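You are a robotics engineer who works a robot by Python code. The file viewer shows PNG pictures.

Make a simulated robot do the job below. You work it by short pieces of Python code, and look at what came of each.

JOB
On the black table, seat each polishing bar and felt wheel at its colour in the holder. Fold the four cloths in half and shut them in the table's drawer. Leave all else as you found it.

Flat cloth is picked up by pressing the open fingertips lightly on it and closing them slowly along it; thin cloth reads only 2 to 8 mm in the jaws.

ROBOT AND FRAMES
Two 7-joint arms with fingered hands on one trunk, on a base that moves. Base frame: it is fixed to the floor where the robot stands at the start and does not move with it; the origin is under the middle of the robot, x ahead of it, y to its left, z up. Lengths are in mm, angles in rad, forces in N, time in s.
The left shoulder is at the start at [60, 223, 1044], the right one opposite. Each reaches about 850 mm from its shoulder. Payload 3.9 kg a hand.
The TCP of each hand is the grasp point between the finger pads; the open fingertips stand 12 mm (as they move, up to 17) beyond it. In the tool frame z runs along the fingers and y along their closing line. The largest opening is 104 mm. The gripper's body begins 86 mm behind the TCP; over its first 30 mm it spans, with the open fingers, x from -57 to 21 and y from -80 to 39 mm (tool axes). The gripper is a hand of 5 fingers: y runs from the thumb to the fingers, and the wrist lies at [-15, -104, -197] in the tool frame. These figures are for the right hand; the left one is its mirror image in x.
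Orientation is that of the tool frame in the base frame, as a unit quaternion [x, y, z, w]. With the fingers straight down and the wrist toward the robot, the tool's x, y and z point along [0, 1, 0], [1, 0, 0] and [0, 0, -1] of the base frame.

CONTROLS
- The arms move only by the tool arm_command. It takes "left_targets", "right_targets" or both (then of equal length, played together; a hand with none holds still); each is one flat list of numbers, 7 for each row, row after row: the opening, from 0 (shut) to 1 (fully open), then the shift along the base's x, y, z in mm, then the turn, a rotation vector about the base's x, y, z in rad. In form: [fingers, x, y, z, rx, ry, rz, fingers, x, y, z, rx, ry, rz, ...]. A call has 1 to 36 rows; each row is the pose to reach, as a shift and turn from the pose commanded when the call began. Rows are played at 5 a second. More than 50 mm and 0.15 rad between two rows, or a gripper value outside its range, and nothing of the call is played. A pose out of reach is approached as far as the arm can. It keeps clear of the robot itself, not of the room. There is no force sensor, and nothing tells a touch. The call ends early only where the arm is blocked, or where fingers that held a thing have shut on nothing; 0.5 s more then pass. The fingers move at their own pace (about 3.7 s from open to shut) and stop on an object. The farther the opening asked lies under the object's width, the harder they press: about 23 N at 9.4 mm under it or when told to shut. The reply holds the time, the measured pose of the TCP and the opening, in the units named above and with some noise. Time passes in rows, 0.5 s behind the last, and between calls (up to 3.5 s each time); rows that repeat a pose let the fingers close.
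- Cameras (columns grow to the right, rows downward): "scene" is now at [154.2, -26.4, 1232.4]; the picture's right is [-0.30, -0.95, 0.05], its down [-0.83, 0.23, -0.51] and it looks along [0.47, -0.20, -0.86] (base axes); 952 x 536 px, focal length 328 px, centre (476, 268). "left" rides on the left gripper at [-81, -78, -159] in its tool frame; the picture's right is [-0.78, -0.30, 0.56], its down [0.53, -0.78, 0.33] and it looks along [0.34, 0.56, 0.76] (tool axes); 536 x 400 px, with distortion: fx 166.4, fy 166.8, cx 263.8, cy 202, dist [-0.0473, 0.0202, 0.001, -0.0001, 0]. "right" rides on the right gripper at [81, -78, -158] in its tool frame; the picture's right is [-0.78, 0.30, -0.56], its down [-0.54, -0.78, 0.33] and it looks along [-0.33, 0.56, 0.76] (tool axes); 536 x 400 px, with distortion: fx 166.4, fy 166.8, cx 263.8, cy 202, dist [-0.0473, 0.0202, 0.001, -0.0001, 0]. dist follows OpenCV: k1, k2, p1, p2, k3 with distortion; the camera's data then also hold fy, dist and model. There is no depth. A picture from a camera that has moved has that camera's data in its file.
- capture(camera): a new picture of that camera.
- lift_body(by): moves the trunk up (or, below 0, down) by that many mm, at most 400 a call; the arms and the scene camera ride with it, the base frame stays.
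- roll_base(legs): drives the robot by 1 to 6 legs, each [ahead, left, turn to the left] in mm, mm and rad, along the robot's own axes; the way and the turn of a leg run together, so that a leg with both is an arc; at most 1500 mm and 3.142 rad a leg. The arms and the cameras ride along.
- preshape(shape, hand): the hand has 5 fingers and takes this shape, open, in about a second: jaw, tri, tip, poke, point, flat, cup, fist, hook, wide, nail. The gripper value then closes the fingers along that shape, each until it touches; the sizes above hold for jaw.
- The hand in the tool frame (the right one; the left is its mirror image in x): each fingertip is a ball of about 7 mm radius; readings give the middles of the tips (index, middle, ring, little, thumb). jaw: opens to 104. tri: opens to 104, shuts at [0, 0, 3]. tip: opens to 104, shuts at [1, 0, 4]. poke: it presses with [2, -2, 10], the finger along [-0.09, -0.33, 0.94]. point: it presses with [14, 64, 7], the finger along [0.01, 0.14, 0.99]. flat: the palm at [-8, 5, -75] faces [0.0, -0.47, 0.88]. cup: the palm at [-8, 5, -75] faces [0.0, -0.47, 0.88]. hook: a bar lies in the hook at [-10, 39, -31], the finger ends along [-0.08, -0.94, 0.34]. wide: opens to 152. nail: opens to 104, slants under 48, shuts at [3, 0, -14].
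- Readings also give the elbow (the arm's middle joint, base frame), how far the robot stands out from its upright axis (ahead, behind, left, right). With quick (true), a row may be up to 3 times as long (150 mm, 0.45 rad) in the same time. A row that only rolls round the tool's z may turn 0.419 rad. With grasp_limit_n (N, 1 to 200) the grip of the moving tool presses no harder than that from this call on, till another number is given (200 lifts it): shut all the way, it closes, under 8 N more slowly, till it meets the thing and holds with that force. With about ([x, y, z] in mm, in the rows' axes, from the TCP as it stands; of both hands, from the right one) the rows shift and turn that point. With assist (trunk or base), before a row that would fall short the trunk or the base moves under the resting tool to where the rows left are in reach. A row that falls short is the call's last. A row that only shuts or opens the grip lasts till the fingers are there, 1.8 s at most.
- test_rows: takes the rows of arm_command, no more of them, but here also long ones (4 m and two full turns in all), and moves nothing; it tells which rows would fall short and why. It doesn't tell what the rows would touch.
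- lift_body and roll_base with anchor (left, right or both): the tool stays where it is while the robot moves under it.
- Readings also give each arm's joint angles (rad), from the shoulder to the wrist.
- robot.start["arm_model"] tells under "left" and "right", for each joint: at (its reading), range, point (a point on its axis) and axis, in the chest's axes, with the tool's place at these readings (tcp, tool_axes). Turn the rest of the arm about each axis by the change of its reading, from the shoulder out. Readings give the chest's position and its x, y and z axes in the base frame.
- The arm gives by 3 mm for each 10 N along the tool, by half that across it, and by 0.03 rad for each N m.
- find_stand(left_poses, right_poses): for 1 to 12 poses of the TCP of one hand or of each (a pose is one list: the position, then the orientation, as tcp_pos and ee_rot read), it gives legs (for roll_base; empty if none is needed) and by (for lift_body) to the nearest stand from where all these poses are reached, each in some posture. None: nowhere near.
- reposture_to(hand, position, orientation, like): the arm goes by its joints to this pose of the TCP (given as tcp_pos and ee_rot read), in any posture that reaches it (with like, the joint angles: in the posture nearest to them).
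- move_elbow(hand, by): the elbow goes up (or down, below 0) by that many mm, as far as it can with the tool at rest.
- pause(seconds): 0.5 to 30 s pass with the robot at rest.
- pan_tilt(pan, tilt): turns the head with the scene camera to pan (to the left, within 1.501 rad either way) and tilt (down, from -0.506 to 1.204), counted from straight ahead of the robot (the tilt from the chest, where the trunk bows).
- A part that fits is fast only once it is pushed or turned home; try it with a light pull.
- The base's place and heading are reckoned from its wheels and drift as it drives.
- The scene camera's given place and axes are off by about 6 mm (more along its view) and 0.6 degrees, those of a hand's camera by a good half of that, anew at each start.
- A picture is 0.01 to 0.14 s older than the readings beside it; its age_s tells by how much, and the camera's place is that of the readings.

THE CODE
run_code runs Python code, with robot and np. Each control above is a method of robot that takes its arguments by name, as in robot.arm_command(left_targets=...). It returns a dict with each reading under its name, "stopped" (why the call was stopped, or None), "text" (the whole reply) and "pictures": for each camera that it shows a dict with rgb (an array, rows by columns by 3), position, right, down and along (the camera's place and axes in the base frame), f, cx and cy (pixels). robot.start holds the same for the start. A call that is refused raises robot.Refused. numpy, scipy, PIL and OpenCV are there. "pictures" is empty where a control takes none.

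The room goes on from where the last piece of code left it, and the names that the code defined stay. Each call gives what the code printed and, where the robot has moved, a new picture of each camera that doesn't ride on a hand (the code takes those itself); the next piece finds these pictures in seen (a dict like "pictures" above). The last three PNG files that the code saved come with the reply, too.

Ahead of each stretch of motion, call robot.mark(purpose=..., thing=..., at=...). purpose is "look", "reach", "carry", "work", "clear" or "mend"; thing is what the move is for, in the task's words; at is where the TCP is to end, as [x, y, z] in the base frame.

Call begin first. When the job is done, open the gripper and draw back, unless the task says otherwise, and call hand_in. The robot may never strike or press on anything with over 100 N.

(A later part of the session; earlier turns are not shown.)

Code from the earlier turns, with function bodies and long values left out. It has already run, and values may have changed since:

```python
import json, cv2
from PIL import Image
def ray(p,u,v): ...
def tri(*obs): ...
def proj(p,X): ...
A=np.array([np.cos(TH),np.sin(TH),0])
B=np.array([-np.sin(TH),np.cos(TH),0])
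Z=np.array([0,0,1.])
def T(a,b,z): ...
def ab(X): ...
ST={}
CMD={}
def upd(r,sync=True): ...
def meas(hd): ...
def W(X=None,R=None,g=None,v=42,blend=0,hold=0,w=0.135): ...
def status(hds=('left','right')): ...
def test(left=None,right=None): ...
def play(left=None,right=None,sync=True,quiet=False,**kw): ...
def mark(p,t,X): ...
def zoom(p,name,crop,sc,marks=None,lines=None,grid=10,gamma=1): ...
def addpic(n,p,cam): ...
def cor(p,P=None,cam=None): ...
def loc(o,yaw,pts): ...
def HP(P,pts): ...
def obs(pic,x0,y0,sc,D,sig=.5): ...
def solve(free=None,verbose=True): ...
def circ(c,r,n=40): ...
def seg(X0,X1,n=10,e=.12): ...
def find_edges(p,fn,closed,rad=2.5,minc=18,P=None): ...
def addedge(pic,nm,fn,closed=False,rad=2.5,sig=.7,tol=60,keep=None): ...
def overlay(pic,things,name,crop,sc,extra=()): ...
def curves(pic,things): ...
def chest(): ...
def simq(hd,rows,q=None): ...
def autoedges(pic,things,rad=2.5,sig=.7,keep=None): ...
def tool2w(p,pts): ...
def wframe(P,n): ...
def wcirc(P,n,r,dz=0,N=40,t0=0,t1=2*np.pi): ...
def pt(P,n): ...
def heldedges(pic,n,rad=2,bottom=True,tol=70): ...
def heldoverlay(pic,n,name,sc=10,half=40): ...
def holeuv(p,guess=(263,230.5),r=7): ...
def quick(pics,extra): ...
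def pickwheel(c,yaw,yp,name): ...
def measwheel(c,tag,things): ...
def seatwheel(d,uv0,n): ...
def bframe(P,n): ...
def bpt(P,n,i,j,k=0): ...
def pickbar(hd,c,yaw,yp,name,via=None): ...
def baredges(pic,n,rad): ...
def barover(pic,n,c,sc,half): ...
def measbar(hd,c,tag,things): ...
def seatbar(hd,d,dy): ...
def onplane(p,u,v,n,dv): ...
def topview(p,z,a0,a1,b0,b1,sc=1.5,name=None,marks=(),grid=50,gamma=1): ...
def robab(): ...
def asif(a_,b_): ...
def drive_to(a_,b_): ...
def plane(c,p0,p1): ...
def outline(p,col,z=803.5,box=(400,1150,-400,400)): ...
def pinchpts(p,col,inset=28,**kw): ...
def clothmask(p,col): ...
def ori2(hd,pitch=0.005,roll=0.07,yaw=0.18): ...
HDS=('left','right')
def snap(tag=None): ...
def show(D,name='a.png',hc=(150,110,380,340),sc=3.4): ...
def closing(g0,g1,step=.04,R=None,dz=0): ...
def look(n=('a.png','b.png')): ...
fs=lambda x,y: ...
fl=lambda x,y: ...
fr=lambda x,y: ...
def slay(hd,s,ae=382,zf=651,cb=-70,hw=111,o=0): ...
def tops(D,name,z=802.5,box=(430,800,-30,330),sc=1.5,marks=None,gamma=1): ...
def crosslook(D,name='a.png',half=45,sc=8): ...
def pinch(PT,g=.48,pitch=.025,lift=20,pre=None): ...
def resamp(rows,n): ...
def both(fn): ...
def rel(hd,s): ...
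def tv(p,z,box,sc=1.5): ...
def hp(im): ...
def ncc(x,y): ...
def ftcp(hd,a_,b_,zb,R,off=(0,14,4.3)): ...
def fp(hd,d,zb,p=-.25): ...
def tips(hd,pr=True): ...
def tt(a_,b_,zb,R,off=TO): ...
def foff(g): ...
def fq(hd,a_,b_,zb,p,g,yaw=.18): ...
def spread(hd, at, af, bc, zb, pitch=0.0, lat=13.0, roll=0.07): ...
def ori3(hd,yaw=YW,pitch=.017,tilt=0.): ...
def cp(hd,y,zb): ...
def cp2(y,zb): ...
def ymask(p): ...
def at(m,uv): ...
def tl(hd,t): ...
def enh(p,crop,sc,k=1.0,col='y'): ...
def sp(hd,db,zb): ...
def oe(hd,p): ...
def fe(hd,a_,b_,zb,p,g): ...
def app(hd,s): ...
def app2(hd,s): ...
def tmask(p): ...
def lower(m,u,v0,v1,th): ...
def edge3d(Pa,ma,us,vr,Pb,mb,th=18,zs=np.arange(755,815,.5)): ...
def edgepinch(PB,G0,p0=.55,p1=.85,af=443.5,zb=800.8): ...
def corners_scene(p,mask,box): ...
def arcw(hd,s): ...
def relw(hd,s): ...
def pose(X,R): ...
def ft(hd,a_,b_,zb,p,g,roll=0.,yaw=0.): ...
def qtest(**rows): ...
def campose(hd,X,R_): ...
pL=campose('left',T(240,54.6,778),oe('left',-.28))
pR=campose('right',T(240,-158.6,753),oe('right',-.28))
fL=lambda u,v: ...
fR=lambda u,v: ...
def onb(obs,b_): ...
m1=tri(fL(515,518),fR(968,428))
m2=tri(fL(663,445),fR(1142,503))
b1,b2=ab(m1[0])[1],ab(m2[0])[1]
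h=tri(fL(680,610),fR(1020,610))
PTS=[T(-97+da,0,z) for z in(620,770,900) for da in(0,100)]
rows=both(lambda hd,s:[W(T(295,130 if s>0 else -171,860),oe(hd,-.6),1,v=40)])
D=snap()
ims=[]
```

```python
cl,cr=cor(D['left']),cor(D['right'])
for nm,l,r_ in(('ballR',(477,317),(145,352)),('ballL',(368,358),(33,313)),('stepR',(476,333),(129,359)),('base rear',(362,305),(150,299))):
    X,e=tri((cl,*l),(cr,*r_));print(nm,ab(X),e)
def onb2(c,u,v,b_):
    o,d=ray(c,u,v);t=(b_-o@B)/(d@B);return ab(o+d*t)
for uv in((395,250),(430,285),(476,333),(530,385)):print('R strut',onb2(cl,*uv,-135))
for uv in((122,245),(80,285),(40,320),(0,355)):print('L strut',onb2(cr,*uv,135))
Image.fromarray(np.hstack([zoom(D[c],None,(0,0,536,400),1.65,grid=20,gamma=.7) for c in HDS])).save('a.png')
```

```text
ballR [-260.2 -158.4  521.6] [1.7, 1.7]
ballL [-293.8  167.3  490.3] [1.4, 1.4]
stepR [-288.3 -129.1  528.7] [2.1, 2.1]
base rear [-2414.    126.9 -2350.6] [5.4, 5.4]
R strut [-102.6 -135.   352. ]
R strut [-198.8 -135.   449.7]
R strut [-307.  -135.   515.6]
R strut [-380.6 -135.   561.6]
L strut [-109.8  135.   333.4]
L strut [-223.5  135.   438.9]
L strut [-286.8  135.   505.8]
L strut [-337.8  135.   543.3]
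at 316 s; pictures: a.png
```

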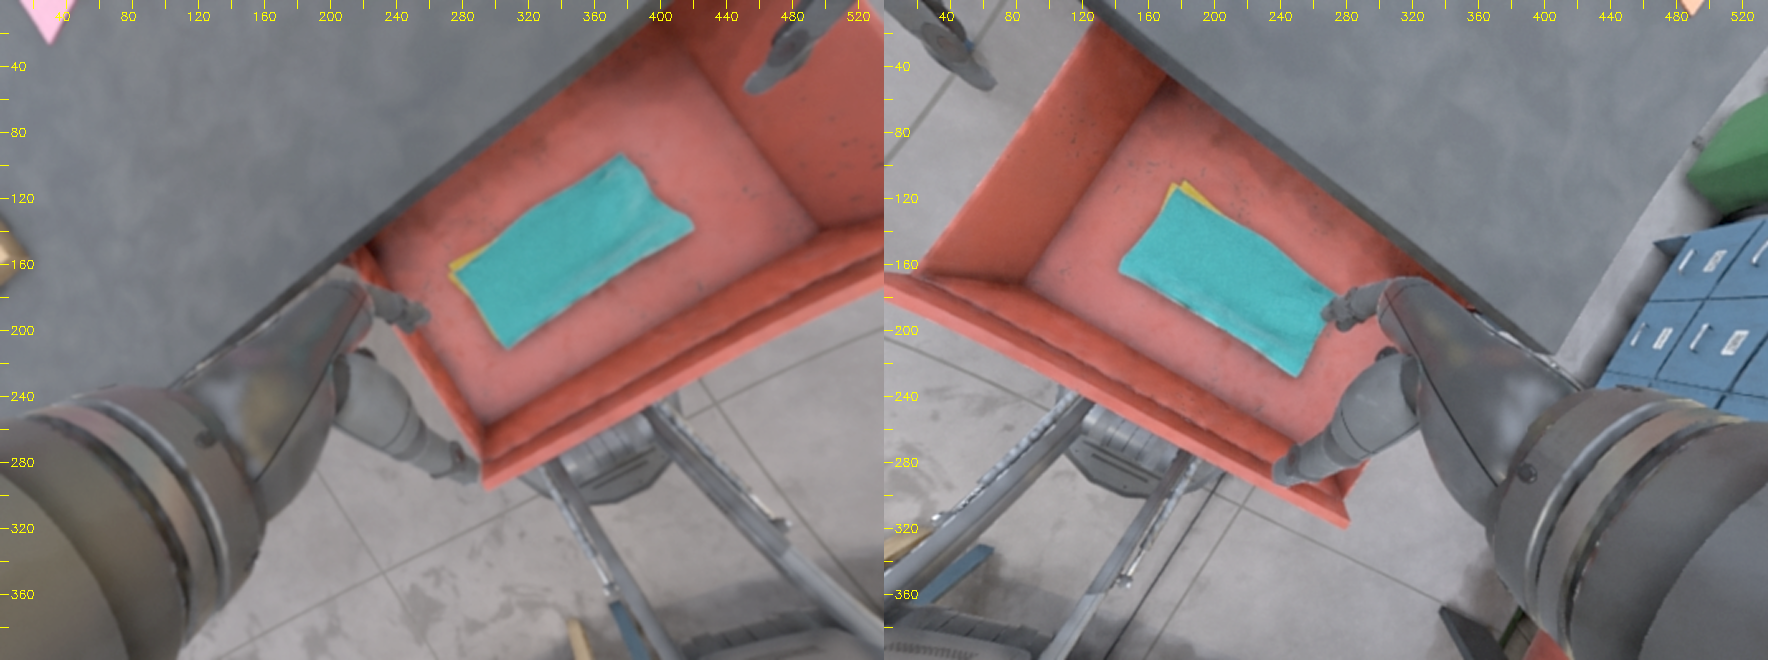

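```python
mark('look','pink and orange cloths',meas('right')[0])
r=upd(robot.pan_tilt(pan=0.0,tilt=0.85))
mark('reach','pink and orange cloths',ft('left',860,156,794,-.08,1)[0])
t0=ST['time_s'];r=drive_to(78,1);print(ST['time_s']-t0);status()
D=snap()
topview(D['scene'],803,400,1130,-380,380,sc=1.2,name='a.png')
for col in 'po':
    P=outline(D['scene'],col)
    cs=[P[np.argmax(sa*P[:,0]+sb*P[:,1])] for sa,sb in((-1,1),(-1,-1),(1,1),(1,-1))]
    print(col,np.array(cs).tolist(),P.mean(0).round())
```

```text
None [77.8 -0.6  0. ] [76.7, -13.0, -0.16]
2.599999999999966
left: abz [467.4 131.2 860.5] yaw -0.097 zaxis [-0.56  -0.141 -0.816] gap 97.9 q [1.229, 0.766, -1.173, 1.963, 1.346, -1.599, 1.127] elbow [ 339.3  439.6 1024. ] t 320.2
right: abz [ 467.9 -169.9  860.3] yaw 0.097 zaxis [-0.556  0.143 -0.819] gap 95.4 q [1.042, 0.833, -0.929, 1.983, 1.302, -1.698, 1.0] elbow [ 310.7 -451.3  996. ] t 320.2
p [[800.0, 295.0], [789.0, 25.0], [1075.0, 276.0], [1061.0, 12.0]] [943. 146.]
o [[792.0, -35.0], [842.0, -303.0], [1063.0, -30.0], [1072.0, -297.0]] [ 943. -163.]
at 324 s; pictures: scene, a.png
```

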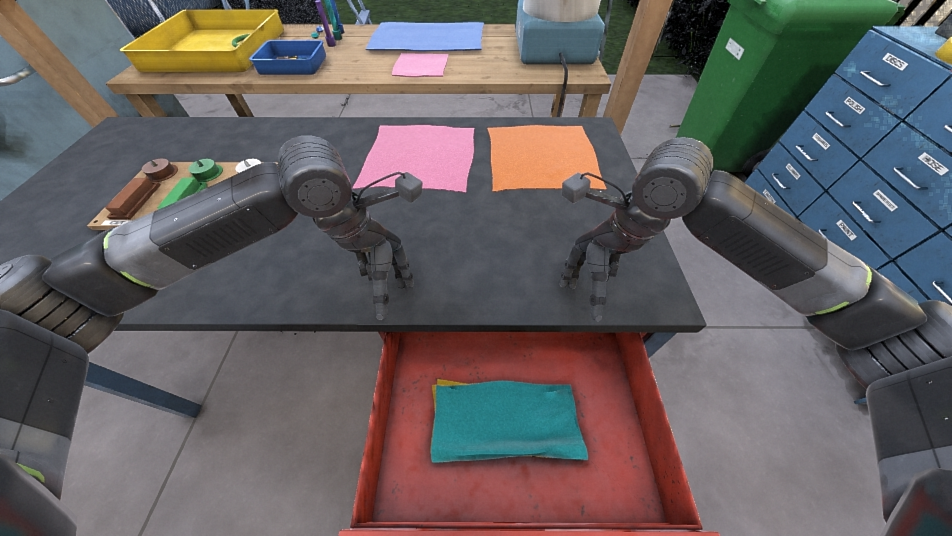

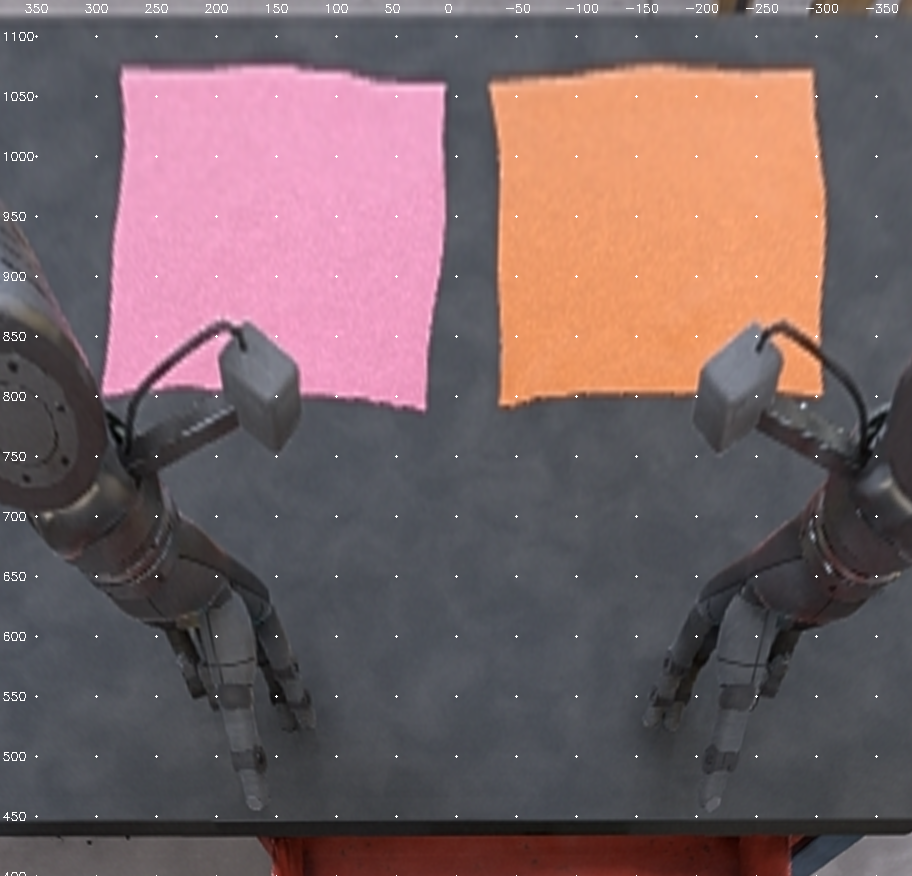

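```python
TB={'left':156,'right':-169};ZB={'left':794.3,'right':793.8};PT_=-.07
def reachw(hd,s):
    X1,R_=ft(hd,850,TB[hd],832,PT_,1);X2,_=ft(hd,862,TB[hd],808,PT_,1);X3,_=ft(hd,862,TB[hd],ZB[hd],PT_,1)
    return [W(X1,R_,1,v=45,blend=15),W(X2,v=14,blend=2),W(X3,v=5)]
rows=both(reachw)
ok='every row' in test(**rows)
if ok:
    mark('reach','pink and orange cloths',rows['left'][-1][0])
    r=play(**rows,sync=False)
    for hd in HDS:tips(hd)
    D0=snap()
    if not r['stopped']:
        rows=both(lambda hd,s:[W(ft(hd,802,TB[hd],ZB[hd],PT_,1)[0],v=6)])
        mark('carry','pink and orange cloths',rows['left'][-1][0])
        r=play(**rows,sync=False)
        for hd in HDS:tips(hd)
    D=snap()
    Image.fromarray(np.hstack([topview(q['scene'],803,620,1130,-380,380,sc=1.1)[0] for q in(D0,D)])).save('a.png')
    Image.fromarray(np.vstack([np.hstack([cv2.resize(q[c]['rgb'],None,fx=1.5,fy=1.5,interpolation=cv2.INTER_CUBIC) for c in HDS]) for q in(D0,D)])).save('b.png')
```

```text
12 rows: every row is in reach
left fingertips at the last pose, as now bent (base frame): [[874.0, 9.0, 802.0], [878.0, 26.0, 801.0], [819.0, 52.0, 864.0], [819.0, 63.0, 871.0], [760.0, 36.0, 811.0]]
right fingertips at the last pose, as now bent (base frame): [[825.0, -295.0, 801.0], [824.0, -312.0, 800.0], [760.0, -319.0, 865.0], [756.0, -330.0, 871.0], [708.0, -286.0, 811.0]]
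left: abz [805.1 155.9 814.7] yaw -0.003 zaxis [-0.051  0.002 -0.999] gap 96.8 q [1.386, 0.194, -1.229, 0.635, 0.918, -0.981, 0.482] elbow [ 425.3  271.1 1039. ] t 328.9
   meas-cmd [ 1.8 -0.1  5.7] 0.0191
right: abz [ 805.5 -168.2  814.2] yaw 0.002 zaxis [-0.054 -0.002 -0.999] gap 94.3 q [1.335, 0.222, -1.063, 0.663, 0.806, -1.026, 0.426] elbow [ 423.  -274.2 1027. ] t 328.9
   meas-cmd [2.1 0.8 5.7] 0.0164
left tool [[-7.8, 58.0, 3.2], [9.2, 57.7, 4.2], [0.2, -59.0, 1.9]] abz [[862.9, 148.0, 808.5], [862.6, 165.0, 807.6], [746.1, 156.3, 815.8]] err [ 1.8 -0.1  5.7]
right tool [[9.1, 57.9, 3.4], [-8.9, 58.3, 2.6], [0.2, -59.0, 1.6]] abz [[863.1, -159.0, 807.7], [863.6, -177.0, 808.5], [746.5, -168.2, 815.8]] err [2.1 0.8 5.7]
left: abz [747.8 155.6 814.6] yaw -0.004 zaxis [-0.044  0.001 -0.999] gap 97.6 q [1.321, 0.424, -1.279, 1.145, 0.831, -1.112, 0.761] elbow [ 401.4  344.2 1023. ] t 334.7
   meas-cmd [ 4.4 -0.4  5.6] 0.0264
right: abz [ 747.7 -168.2  814.1] yaw 0.004 zaxis [-0.047 -0.002 -0.999] gap 95.0 q [1.211, 0.433, -1.065, 1.164, 0.724, -1.183, 0.654] elbow [ 393.2 -340.8  997. ] t 334.7
   meas-cmd [4.3 0.8 5.6] 0.0238
left tool [[-8.9, 56.8, 3.3], [8.8, 58.7, 2.8], [0.2, -59.0, 1.9]] abz [[804.3, 146.4, 808.8], [806.3, 164.1, 809.2], [688.7, 156.1, 815.3]] err [ 4.4 -0.4  5.6]
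right tool [[9.3, 58.5, 3.1], [-7.9, 57.1, 3.5], [0.2, -59.0, 1.6]] abz [[805.9, -158.7, 808.3], [804.6, -175.9, 808.0], [688.7, -168.3, 815.3]] err [4.3 0.8 5.6]
at 338 s; pictures: scene, a.png, b.png
```

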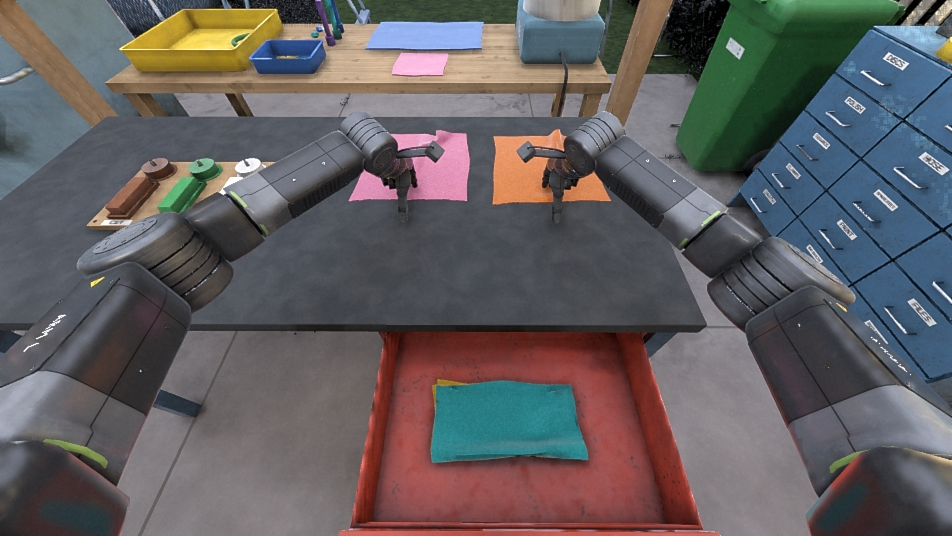

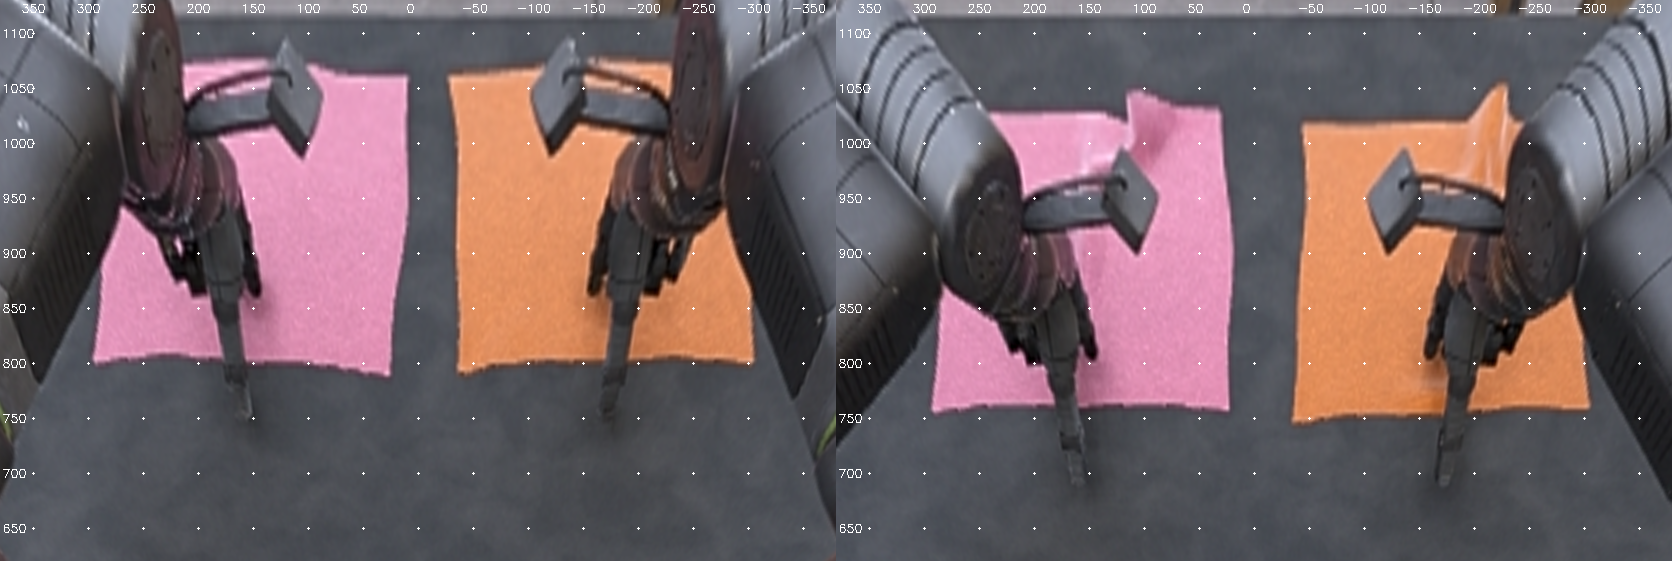

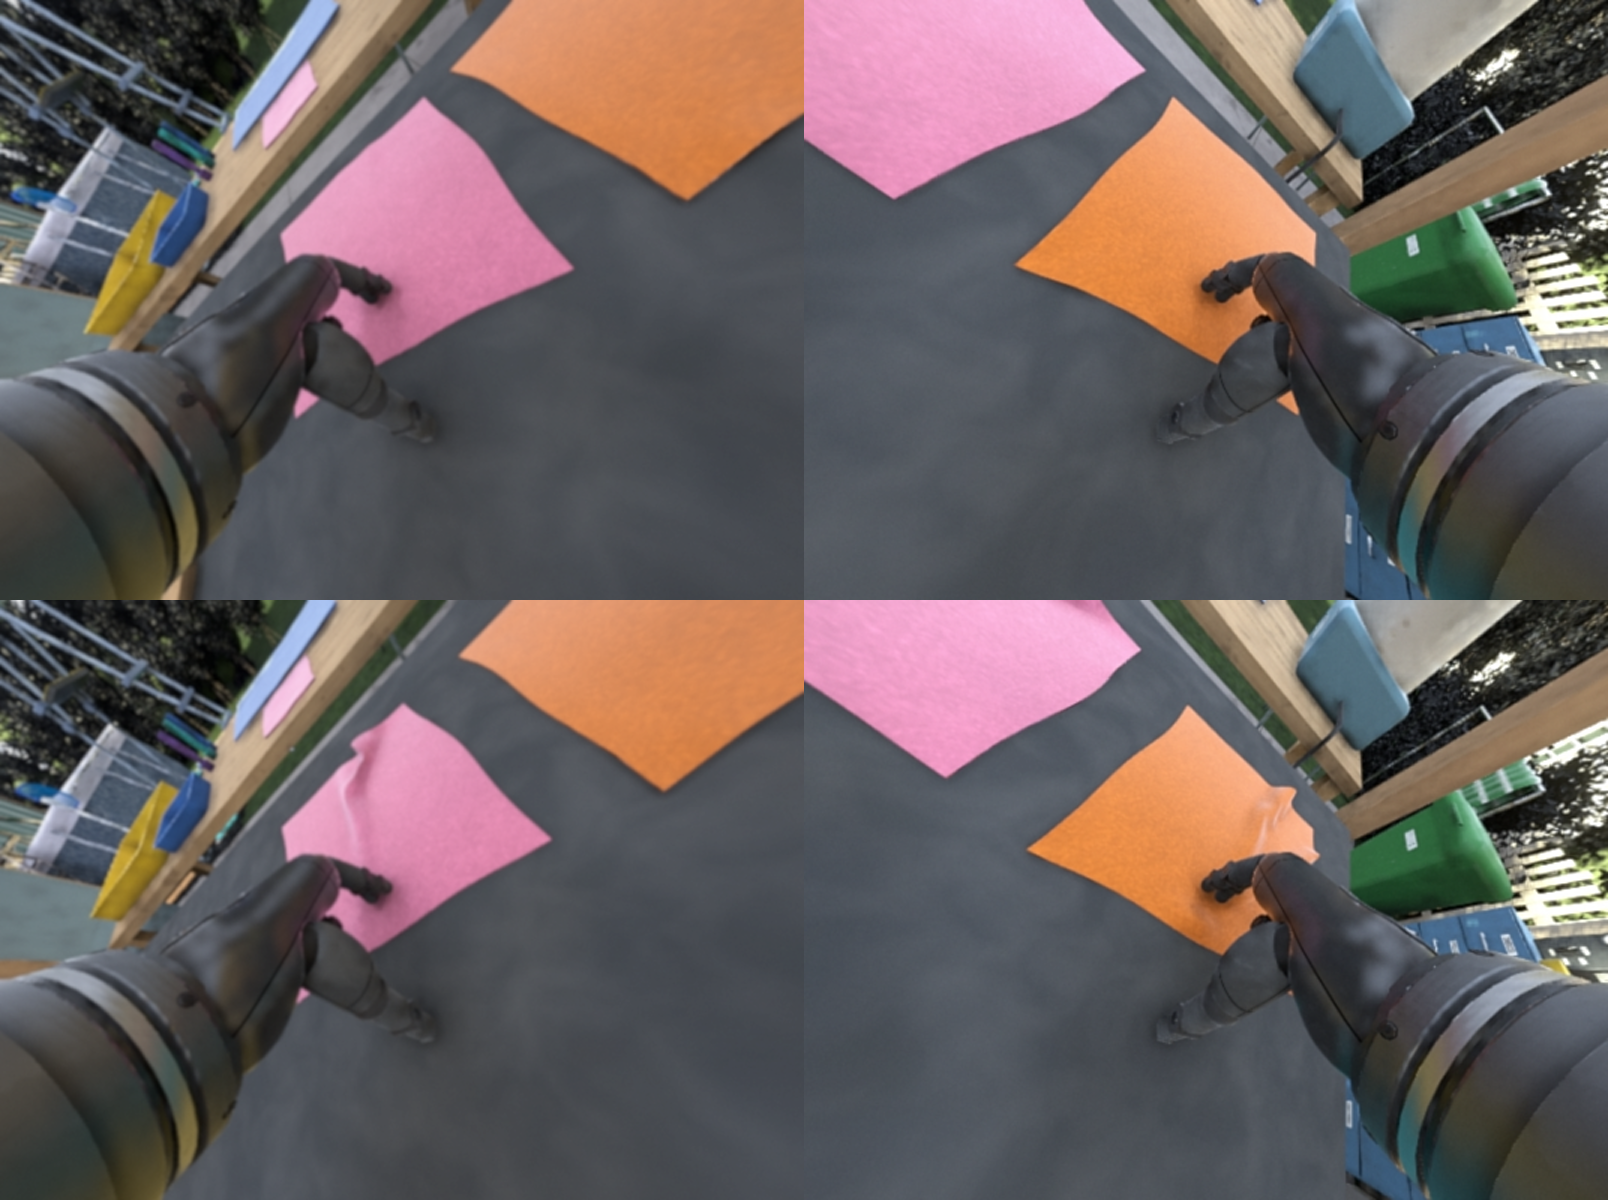

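```python
YW_={'left':.36,'right':.10};TB={'left':-72,'right':-268};ZB={'left':796.3,'right':795.8}
fo=lambda hd,a_,zb,b_=None:ft(hd,a_,TB[hd] if b_ is None else b_,zb,PT_,1,0.,YW_[hd])
def hopw(hd,s):
    X0,R0_=CMD[hd]
    return [W(X0+Z*26,v=14,blend=10),W(*fo(hd,818,826),v=42,blend=14),W(fo(hd,820,807)[0],v=14,blend=2),W(fo(hd,820,ZB[hd])[0],v=5)]
rows=both(hopw)
# keep the two hands in step
print(min(np.linalg.norm((l[0]+l[1]@np.array([-81,-78,-159]))-(r_[0]+r_[1]@np.array([81,-78,-158]))) for l,r_ in zip(rows['left'],rows['right'])))
ok='every row' in test(**rows)
if ok:
    mark('reach','orange cloth',rows['left'][-1][0])
    r=play(**rows,sync=False)
    for hd in HDS:tips(hd)
    D0=snap()
    if not r['stopped']:
        rows=both(lambda hd,s:[W(fo(hd,808,ZB[hd])[0],v=6,blend=1),W(fo(hd,712,ZB[hd])[0],v=12)])
        mark('carry','orange cloth',rows['left'][-1][0])
        r=play(**rows,sync=False)
        for hd in HDS:tips(hd)
    D=snap()
    Image.fromarray(np.hstack([topview(q['scene'],803,560,1100,-380,330,sc=1.2)[0] for q in(D0,D)])).save('a.png')
    Image.fromarray(np.vstack([np.hstack([cv2.resize(q[c]['rgb'],None,fx=1.5,fy=1.5,interpolation=cv2.INTER_CUBIC) for c in HDS]) for q in(D0,D)])).save('b.png')
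```

```text
102.29929630108653
10 rows: every row is in reach
left fingertips at the last pose, as now bent (base frame): [[792.0, -208.0, 804.0], [803.0, -194.0, 803.0], [758.0, -148.0, 865.0], [762.0, -137.0, 872.0], [697.0, -143.0, 812.0]]
right fingertips at the last pose, as now bent (base frame): [[768.0, -386.0, 803.0], [767.0, -404.0, 802.0], [704.0, -417.0, 866.0], [702.0, -428.0, 872.0], [650.0, -389.0, 813.0]]
left: abz [767.1 -52.2 814.6] yaw -0.359 zaxis [-0.056 -0.007 -0.998] gap 96.5 q [1.438, -0.18, -1.374, 0.408, 1.14, -0.88, 0.283] elbow [ 422.7  149.1 1055. ] t 342.9
   meas-cmd [ 1.9 -1.   3.8] 0.0156
right: abz [ 762.8 -274.4  814.8] yaw 0.105 zaxis [-0.058 -0.001 -0.998] gap 94.3 q [1.223, 0.553, -0.997, 0.993, 0.949, -1.061, 0.251] elbow [ 378.9 -377.6 1009. ] t 342.9
   meas-cmd [ 1.2 -0.5  4.3] 0.0124
left tool [[-8.9, 56.8, 3.3], [9.0, 58.2, 2.9], [0.2, -59.0, 1.9]] abz [[816.9, -80.5, 808.7], [824.5, -64.2, 808.6], [711.9, -31.3, 815.7]] err [ 1.9 -1.   3.8]
right tool [[9.3, 58.5, 3.1], [-9.4, 57.7, 4.6], [0.2, -59.0, 1.6]] abz [[819.8, -259.0, 808.4], [820.8, -277.7, 806.8], [704.1, -280.3, 816.6]] err [ 1.2 -0.5  4.3]
left: abz [659.9 -52.6 815.1] yaw -0.360 zaxis [-0.05  -0.005 -0.999] gap 97.6 q [1.398, 0.173, -1.501, 1.299, 0.881, -1.091, 0.883] elbow [ 426.6  263.2 1037. ] t 348.6
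   meas-cmd [ 2.7 -1.4  4.3] 0.0204
right: abz [ 657.  -273.6  814.8] yaw 0.107 zaxis [-0.053  0.    -0.999] gap 95.0 q [1.045, 0.859, -0.995, 1.6, 0.888, -1.147, 0.559] elbow [ 306.6 -457.1  998. ] t 348.6
   meas-cmd [3.3 0.3 4.3] 0.0187
left tool [[-8.9, 56.8, 3.3], [8.7, 58.0, 3.6], [0.2, -59.0, 1.9]] abz [[709.7, -81.0, 809.4], [717.0, -64.9, 808.7], [604.7, -31.7, 815.9]] err [ 2.7 -1.4  4.3]
right tool [[9.3, 58.5, 3.1], [-9.4, 57.7, 4.6], [0.2, -59.0, 1.6]] abz [[713.9, -258.1, 808.7], [715.0, -276.8, 807.1], [598.3, -279.7, 816.3]] err [3.3 0.3 4.3]
at 352 s; pictures: scene, a.png, b.png
```

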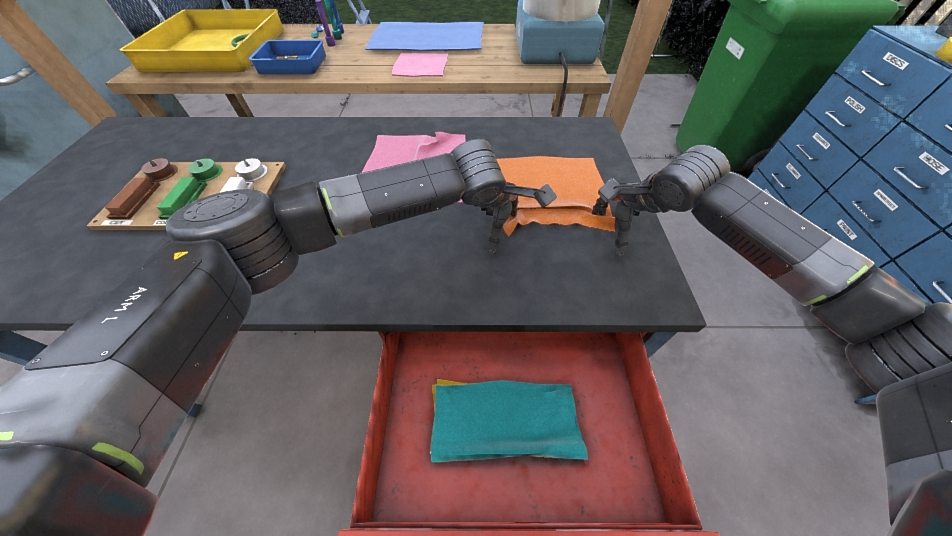

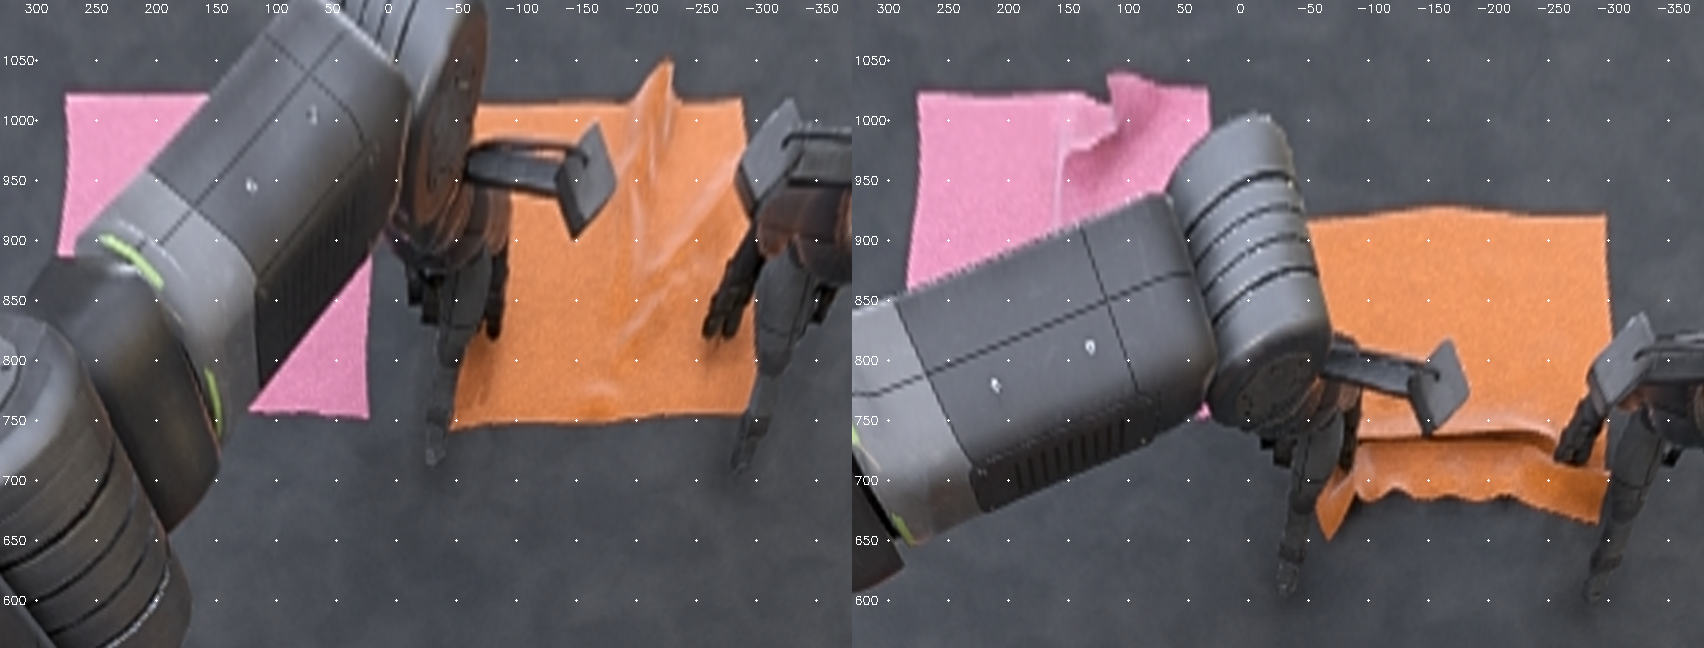

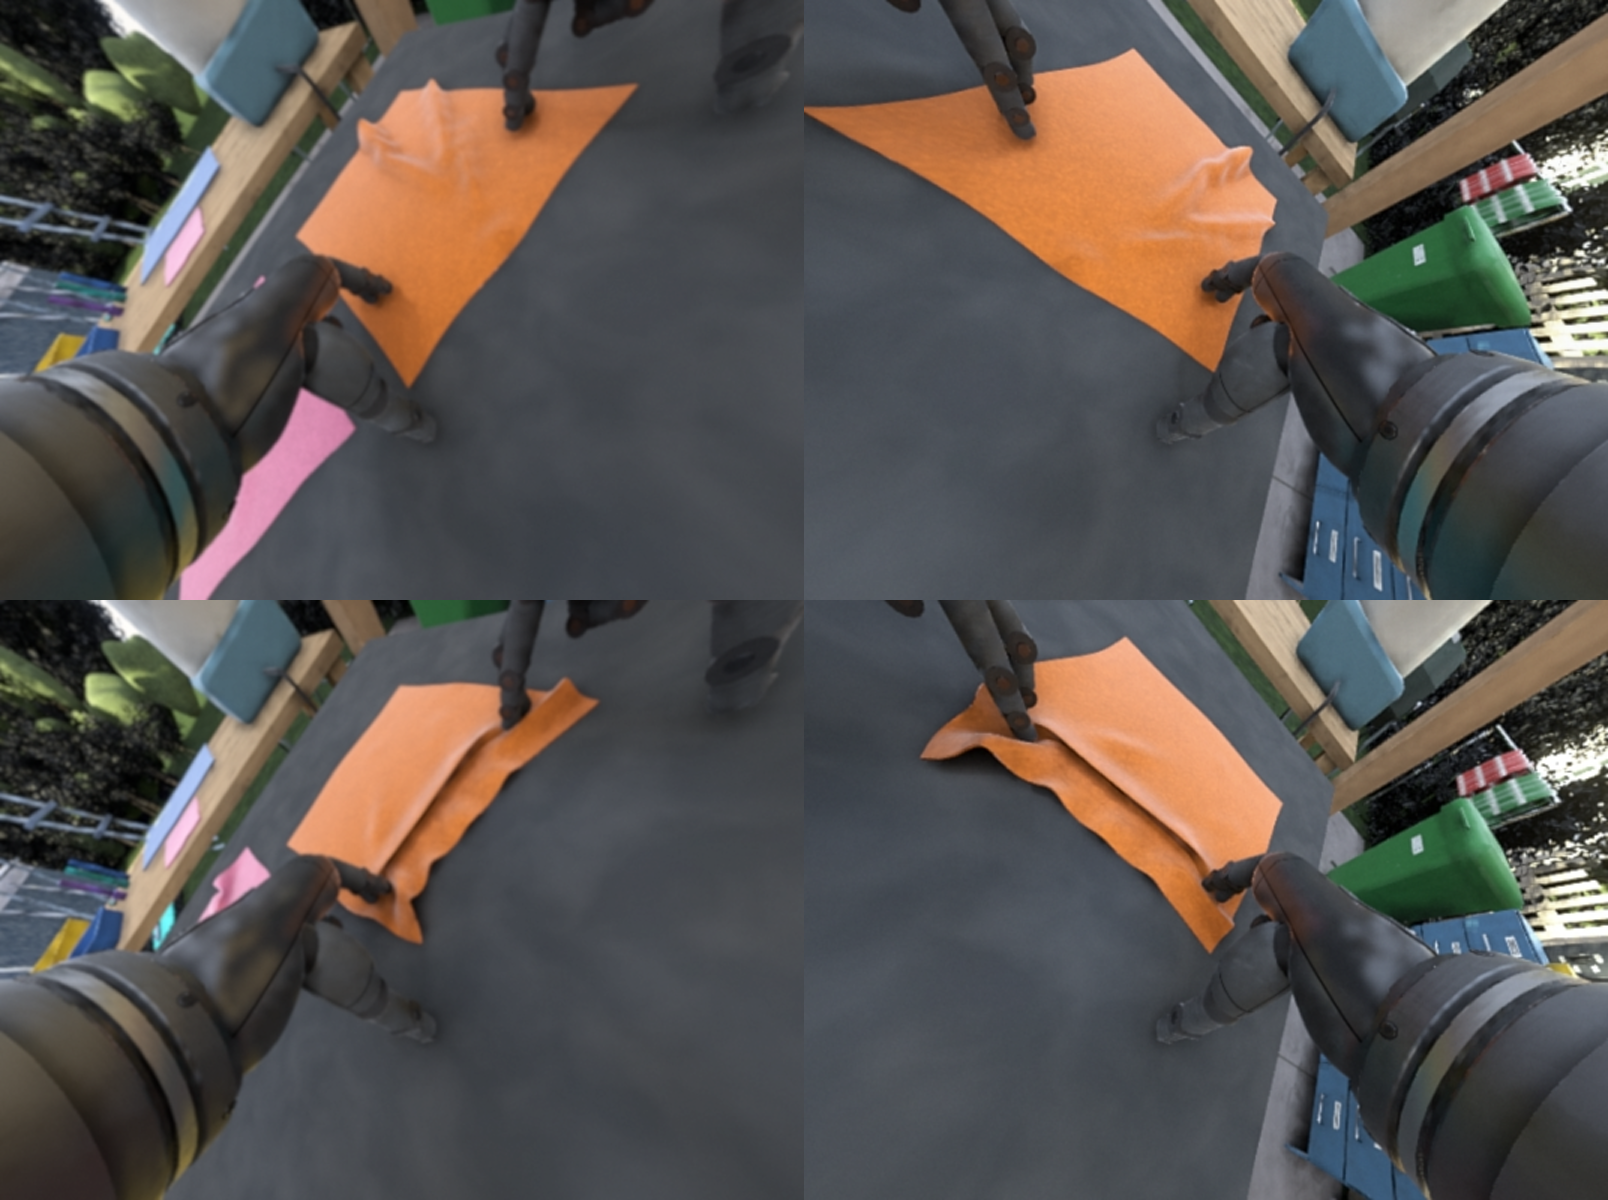

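```python
tops(D,'a.png',z=803,box=(600,800,-330,-10),sc=1.9,marks=[p_[:2] for hd in HDS for p_ in tips(hd,False)])
Image.fromarray(np.vstack([zoom(D['left'],None,(220,30,420,240),4.0,gamma=.8)[:, :800],]).astype(np.uint8)).save('b.png')
Image.fromarray(zoom(D['right'],None,(60,40,310,245),4.5,gamma=.8)).save('c.png')
```

```text
at 352 s; pictures: a.png, b.png, c.png
```

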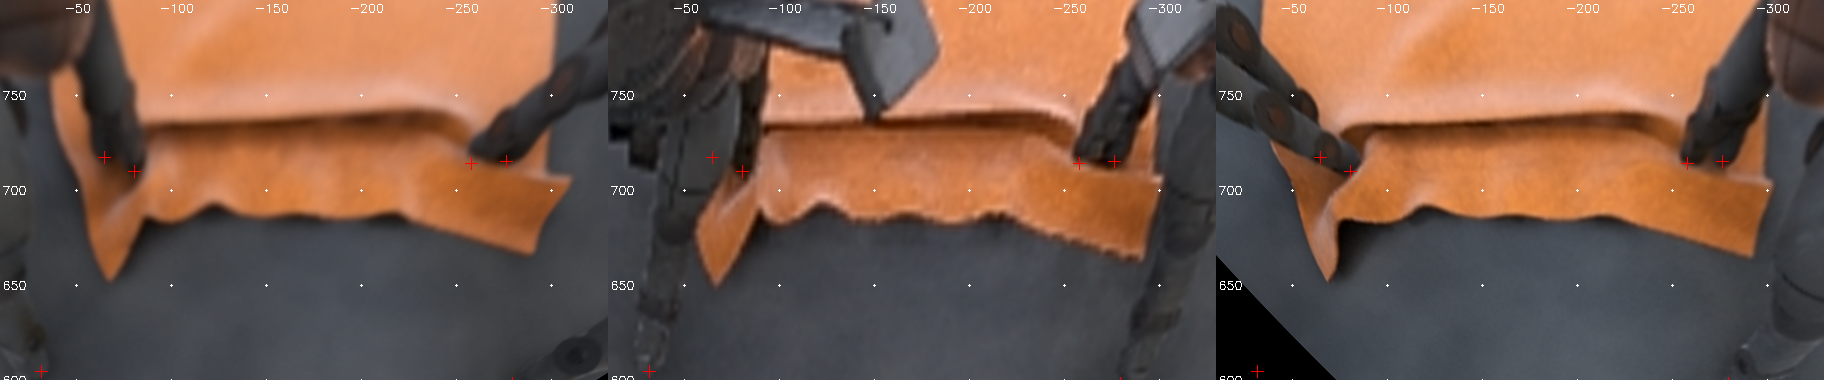

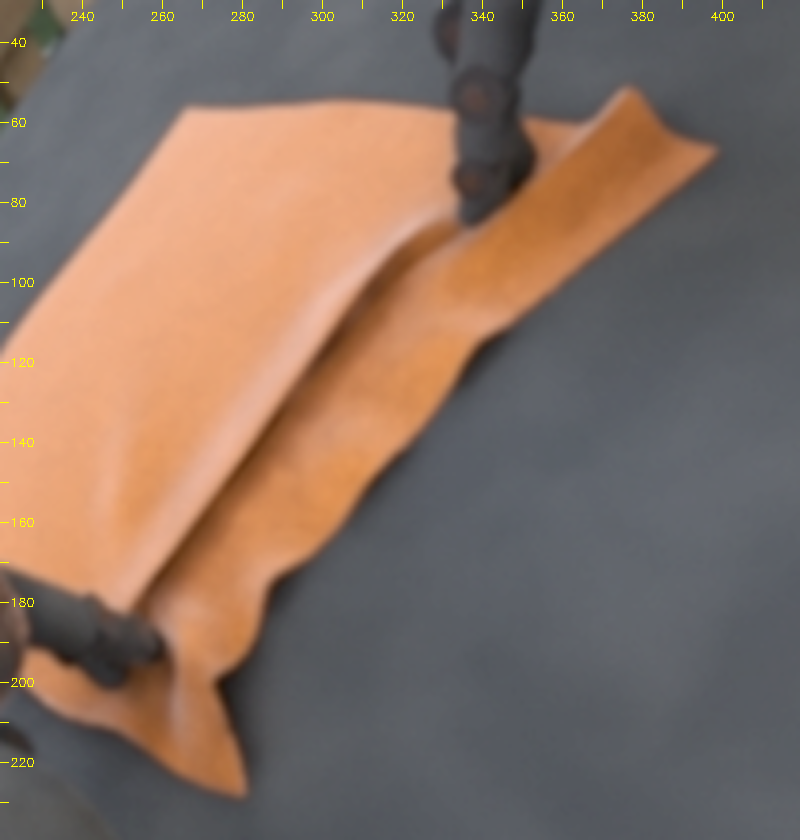

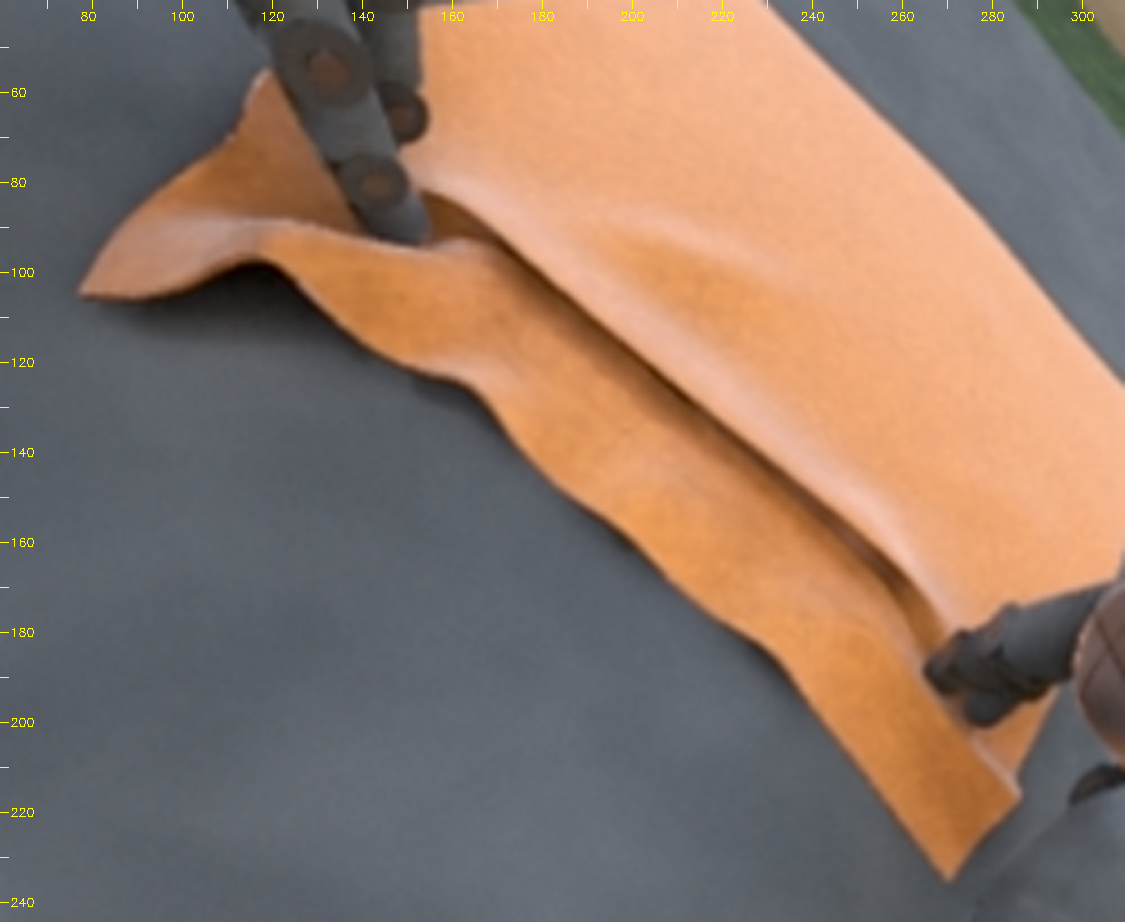

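```python
PP={'left':(678,-68),'right':(690,-272)}
rows=both(lambda hd,s:[W(CMD[hd][0]+Z*24+A*3,v=14,blend=8),W(fo(hd,PP[hd][0],824,PP[hd][1])[0],v=25)])
if 'every row' in test(**rows):
    mark('mend','orange cloth',rows['left'][-1][0])
    r=play(**rows,sync=False)
D=snap()
tops(D,'a.png',z=803,box=(600,800,-330,-10),sc=1.9,marks=[p_[:2] for hd in HDS for p_ in tips(hd,False)])
Image.fromarray(np.hstack([zoom(D['left'],None,(200,30,420,240),3.8,gamma=.8),zoom(D['right'],None,(70,30,310,240),3.8,gamma=.8)])).save('b.png')
```

```text
4 rows: every row is in reach
left fingertips at the last pose, as now bent (base frame): [[653.0, -182.0, 832.0], [664.0, -167.0, 830.0], [618.0, -121.0, 893.0], [623.0, -110.0, 900.0], [557.0, -116.0, 840.0]]
right fingertips at the last pose, as now bent (base frame): [[639.0, -370.0, 831.0], [638.0, -387.0, 830.0], [575.0, -400.0, 895.0], [573.0, -411.0, 901.0], [521.0, -372.0, 841.0]]
left: abz [623.5 -47.2 838.2] yaw -0.359 zaxis [-0.068  0.001 -0.998] gap 97.9 q [1.429, 0.237, -1.499, 1.487, 0.89, -1.194, 0.976] elbow [ 425.2  284.2 1048. ] t 355.8
   meas-cmd [ 0.4 -0.  -0.3] 0.0027
right: abz [ 631.7 -279.3  838. ] yaw 0.105 zaxis [-0.072 -0.002 -0.997] gap 95.0 q [1.051, 0.927, -0.969, 1.712, 0.929, -1.222, 0.59] elbow [ 293.8 -472.3 1009. ] t 355.8
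   meas-cmd [-0.  -1.4 -0.7] 0.0056
at 359 s; pictures: scene, a.png, b.png
```

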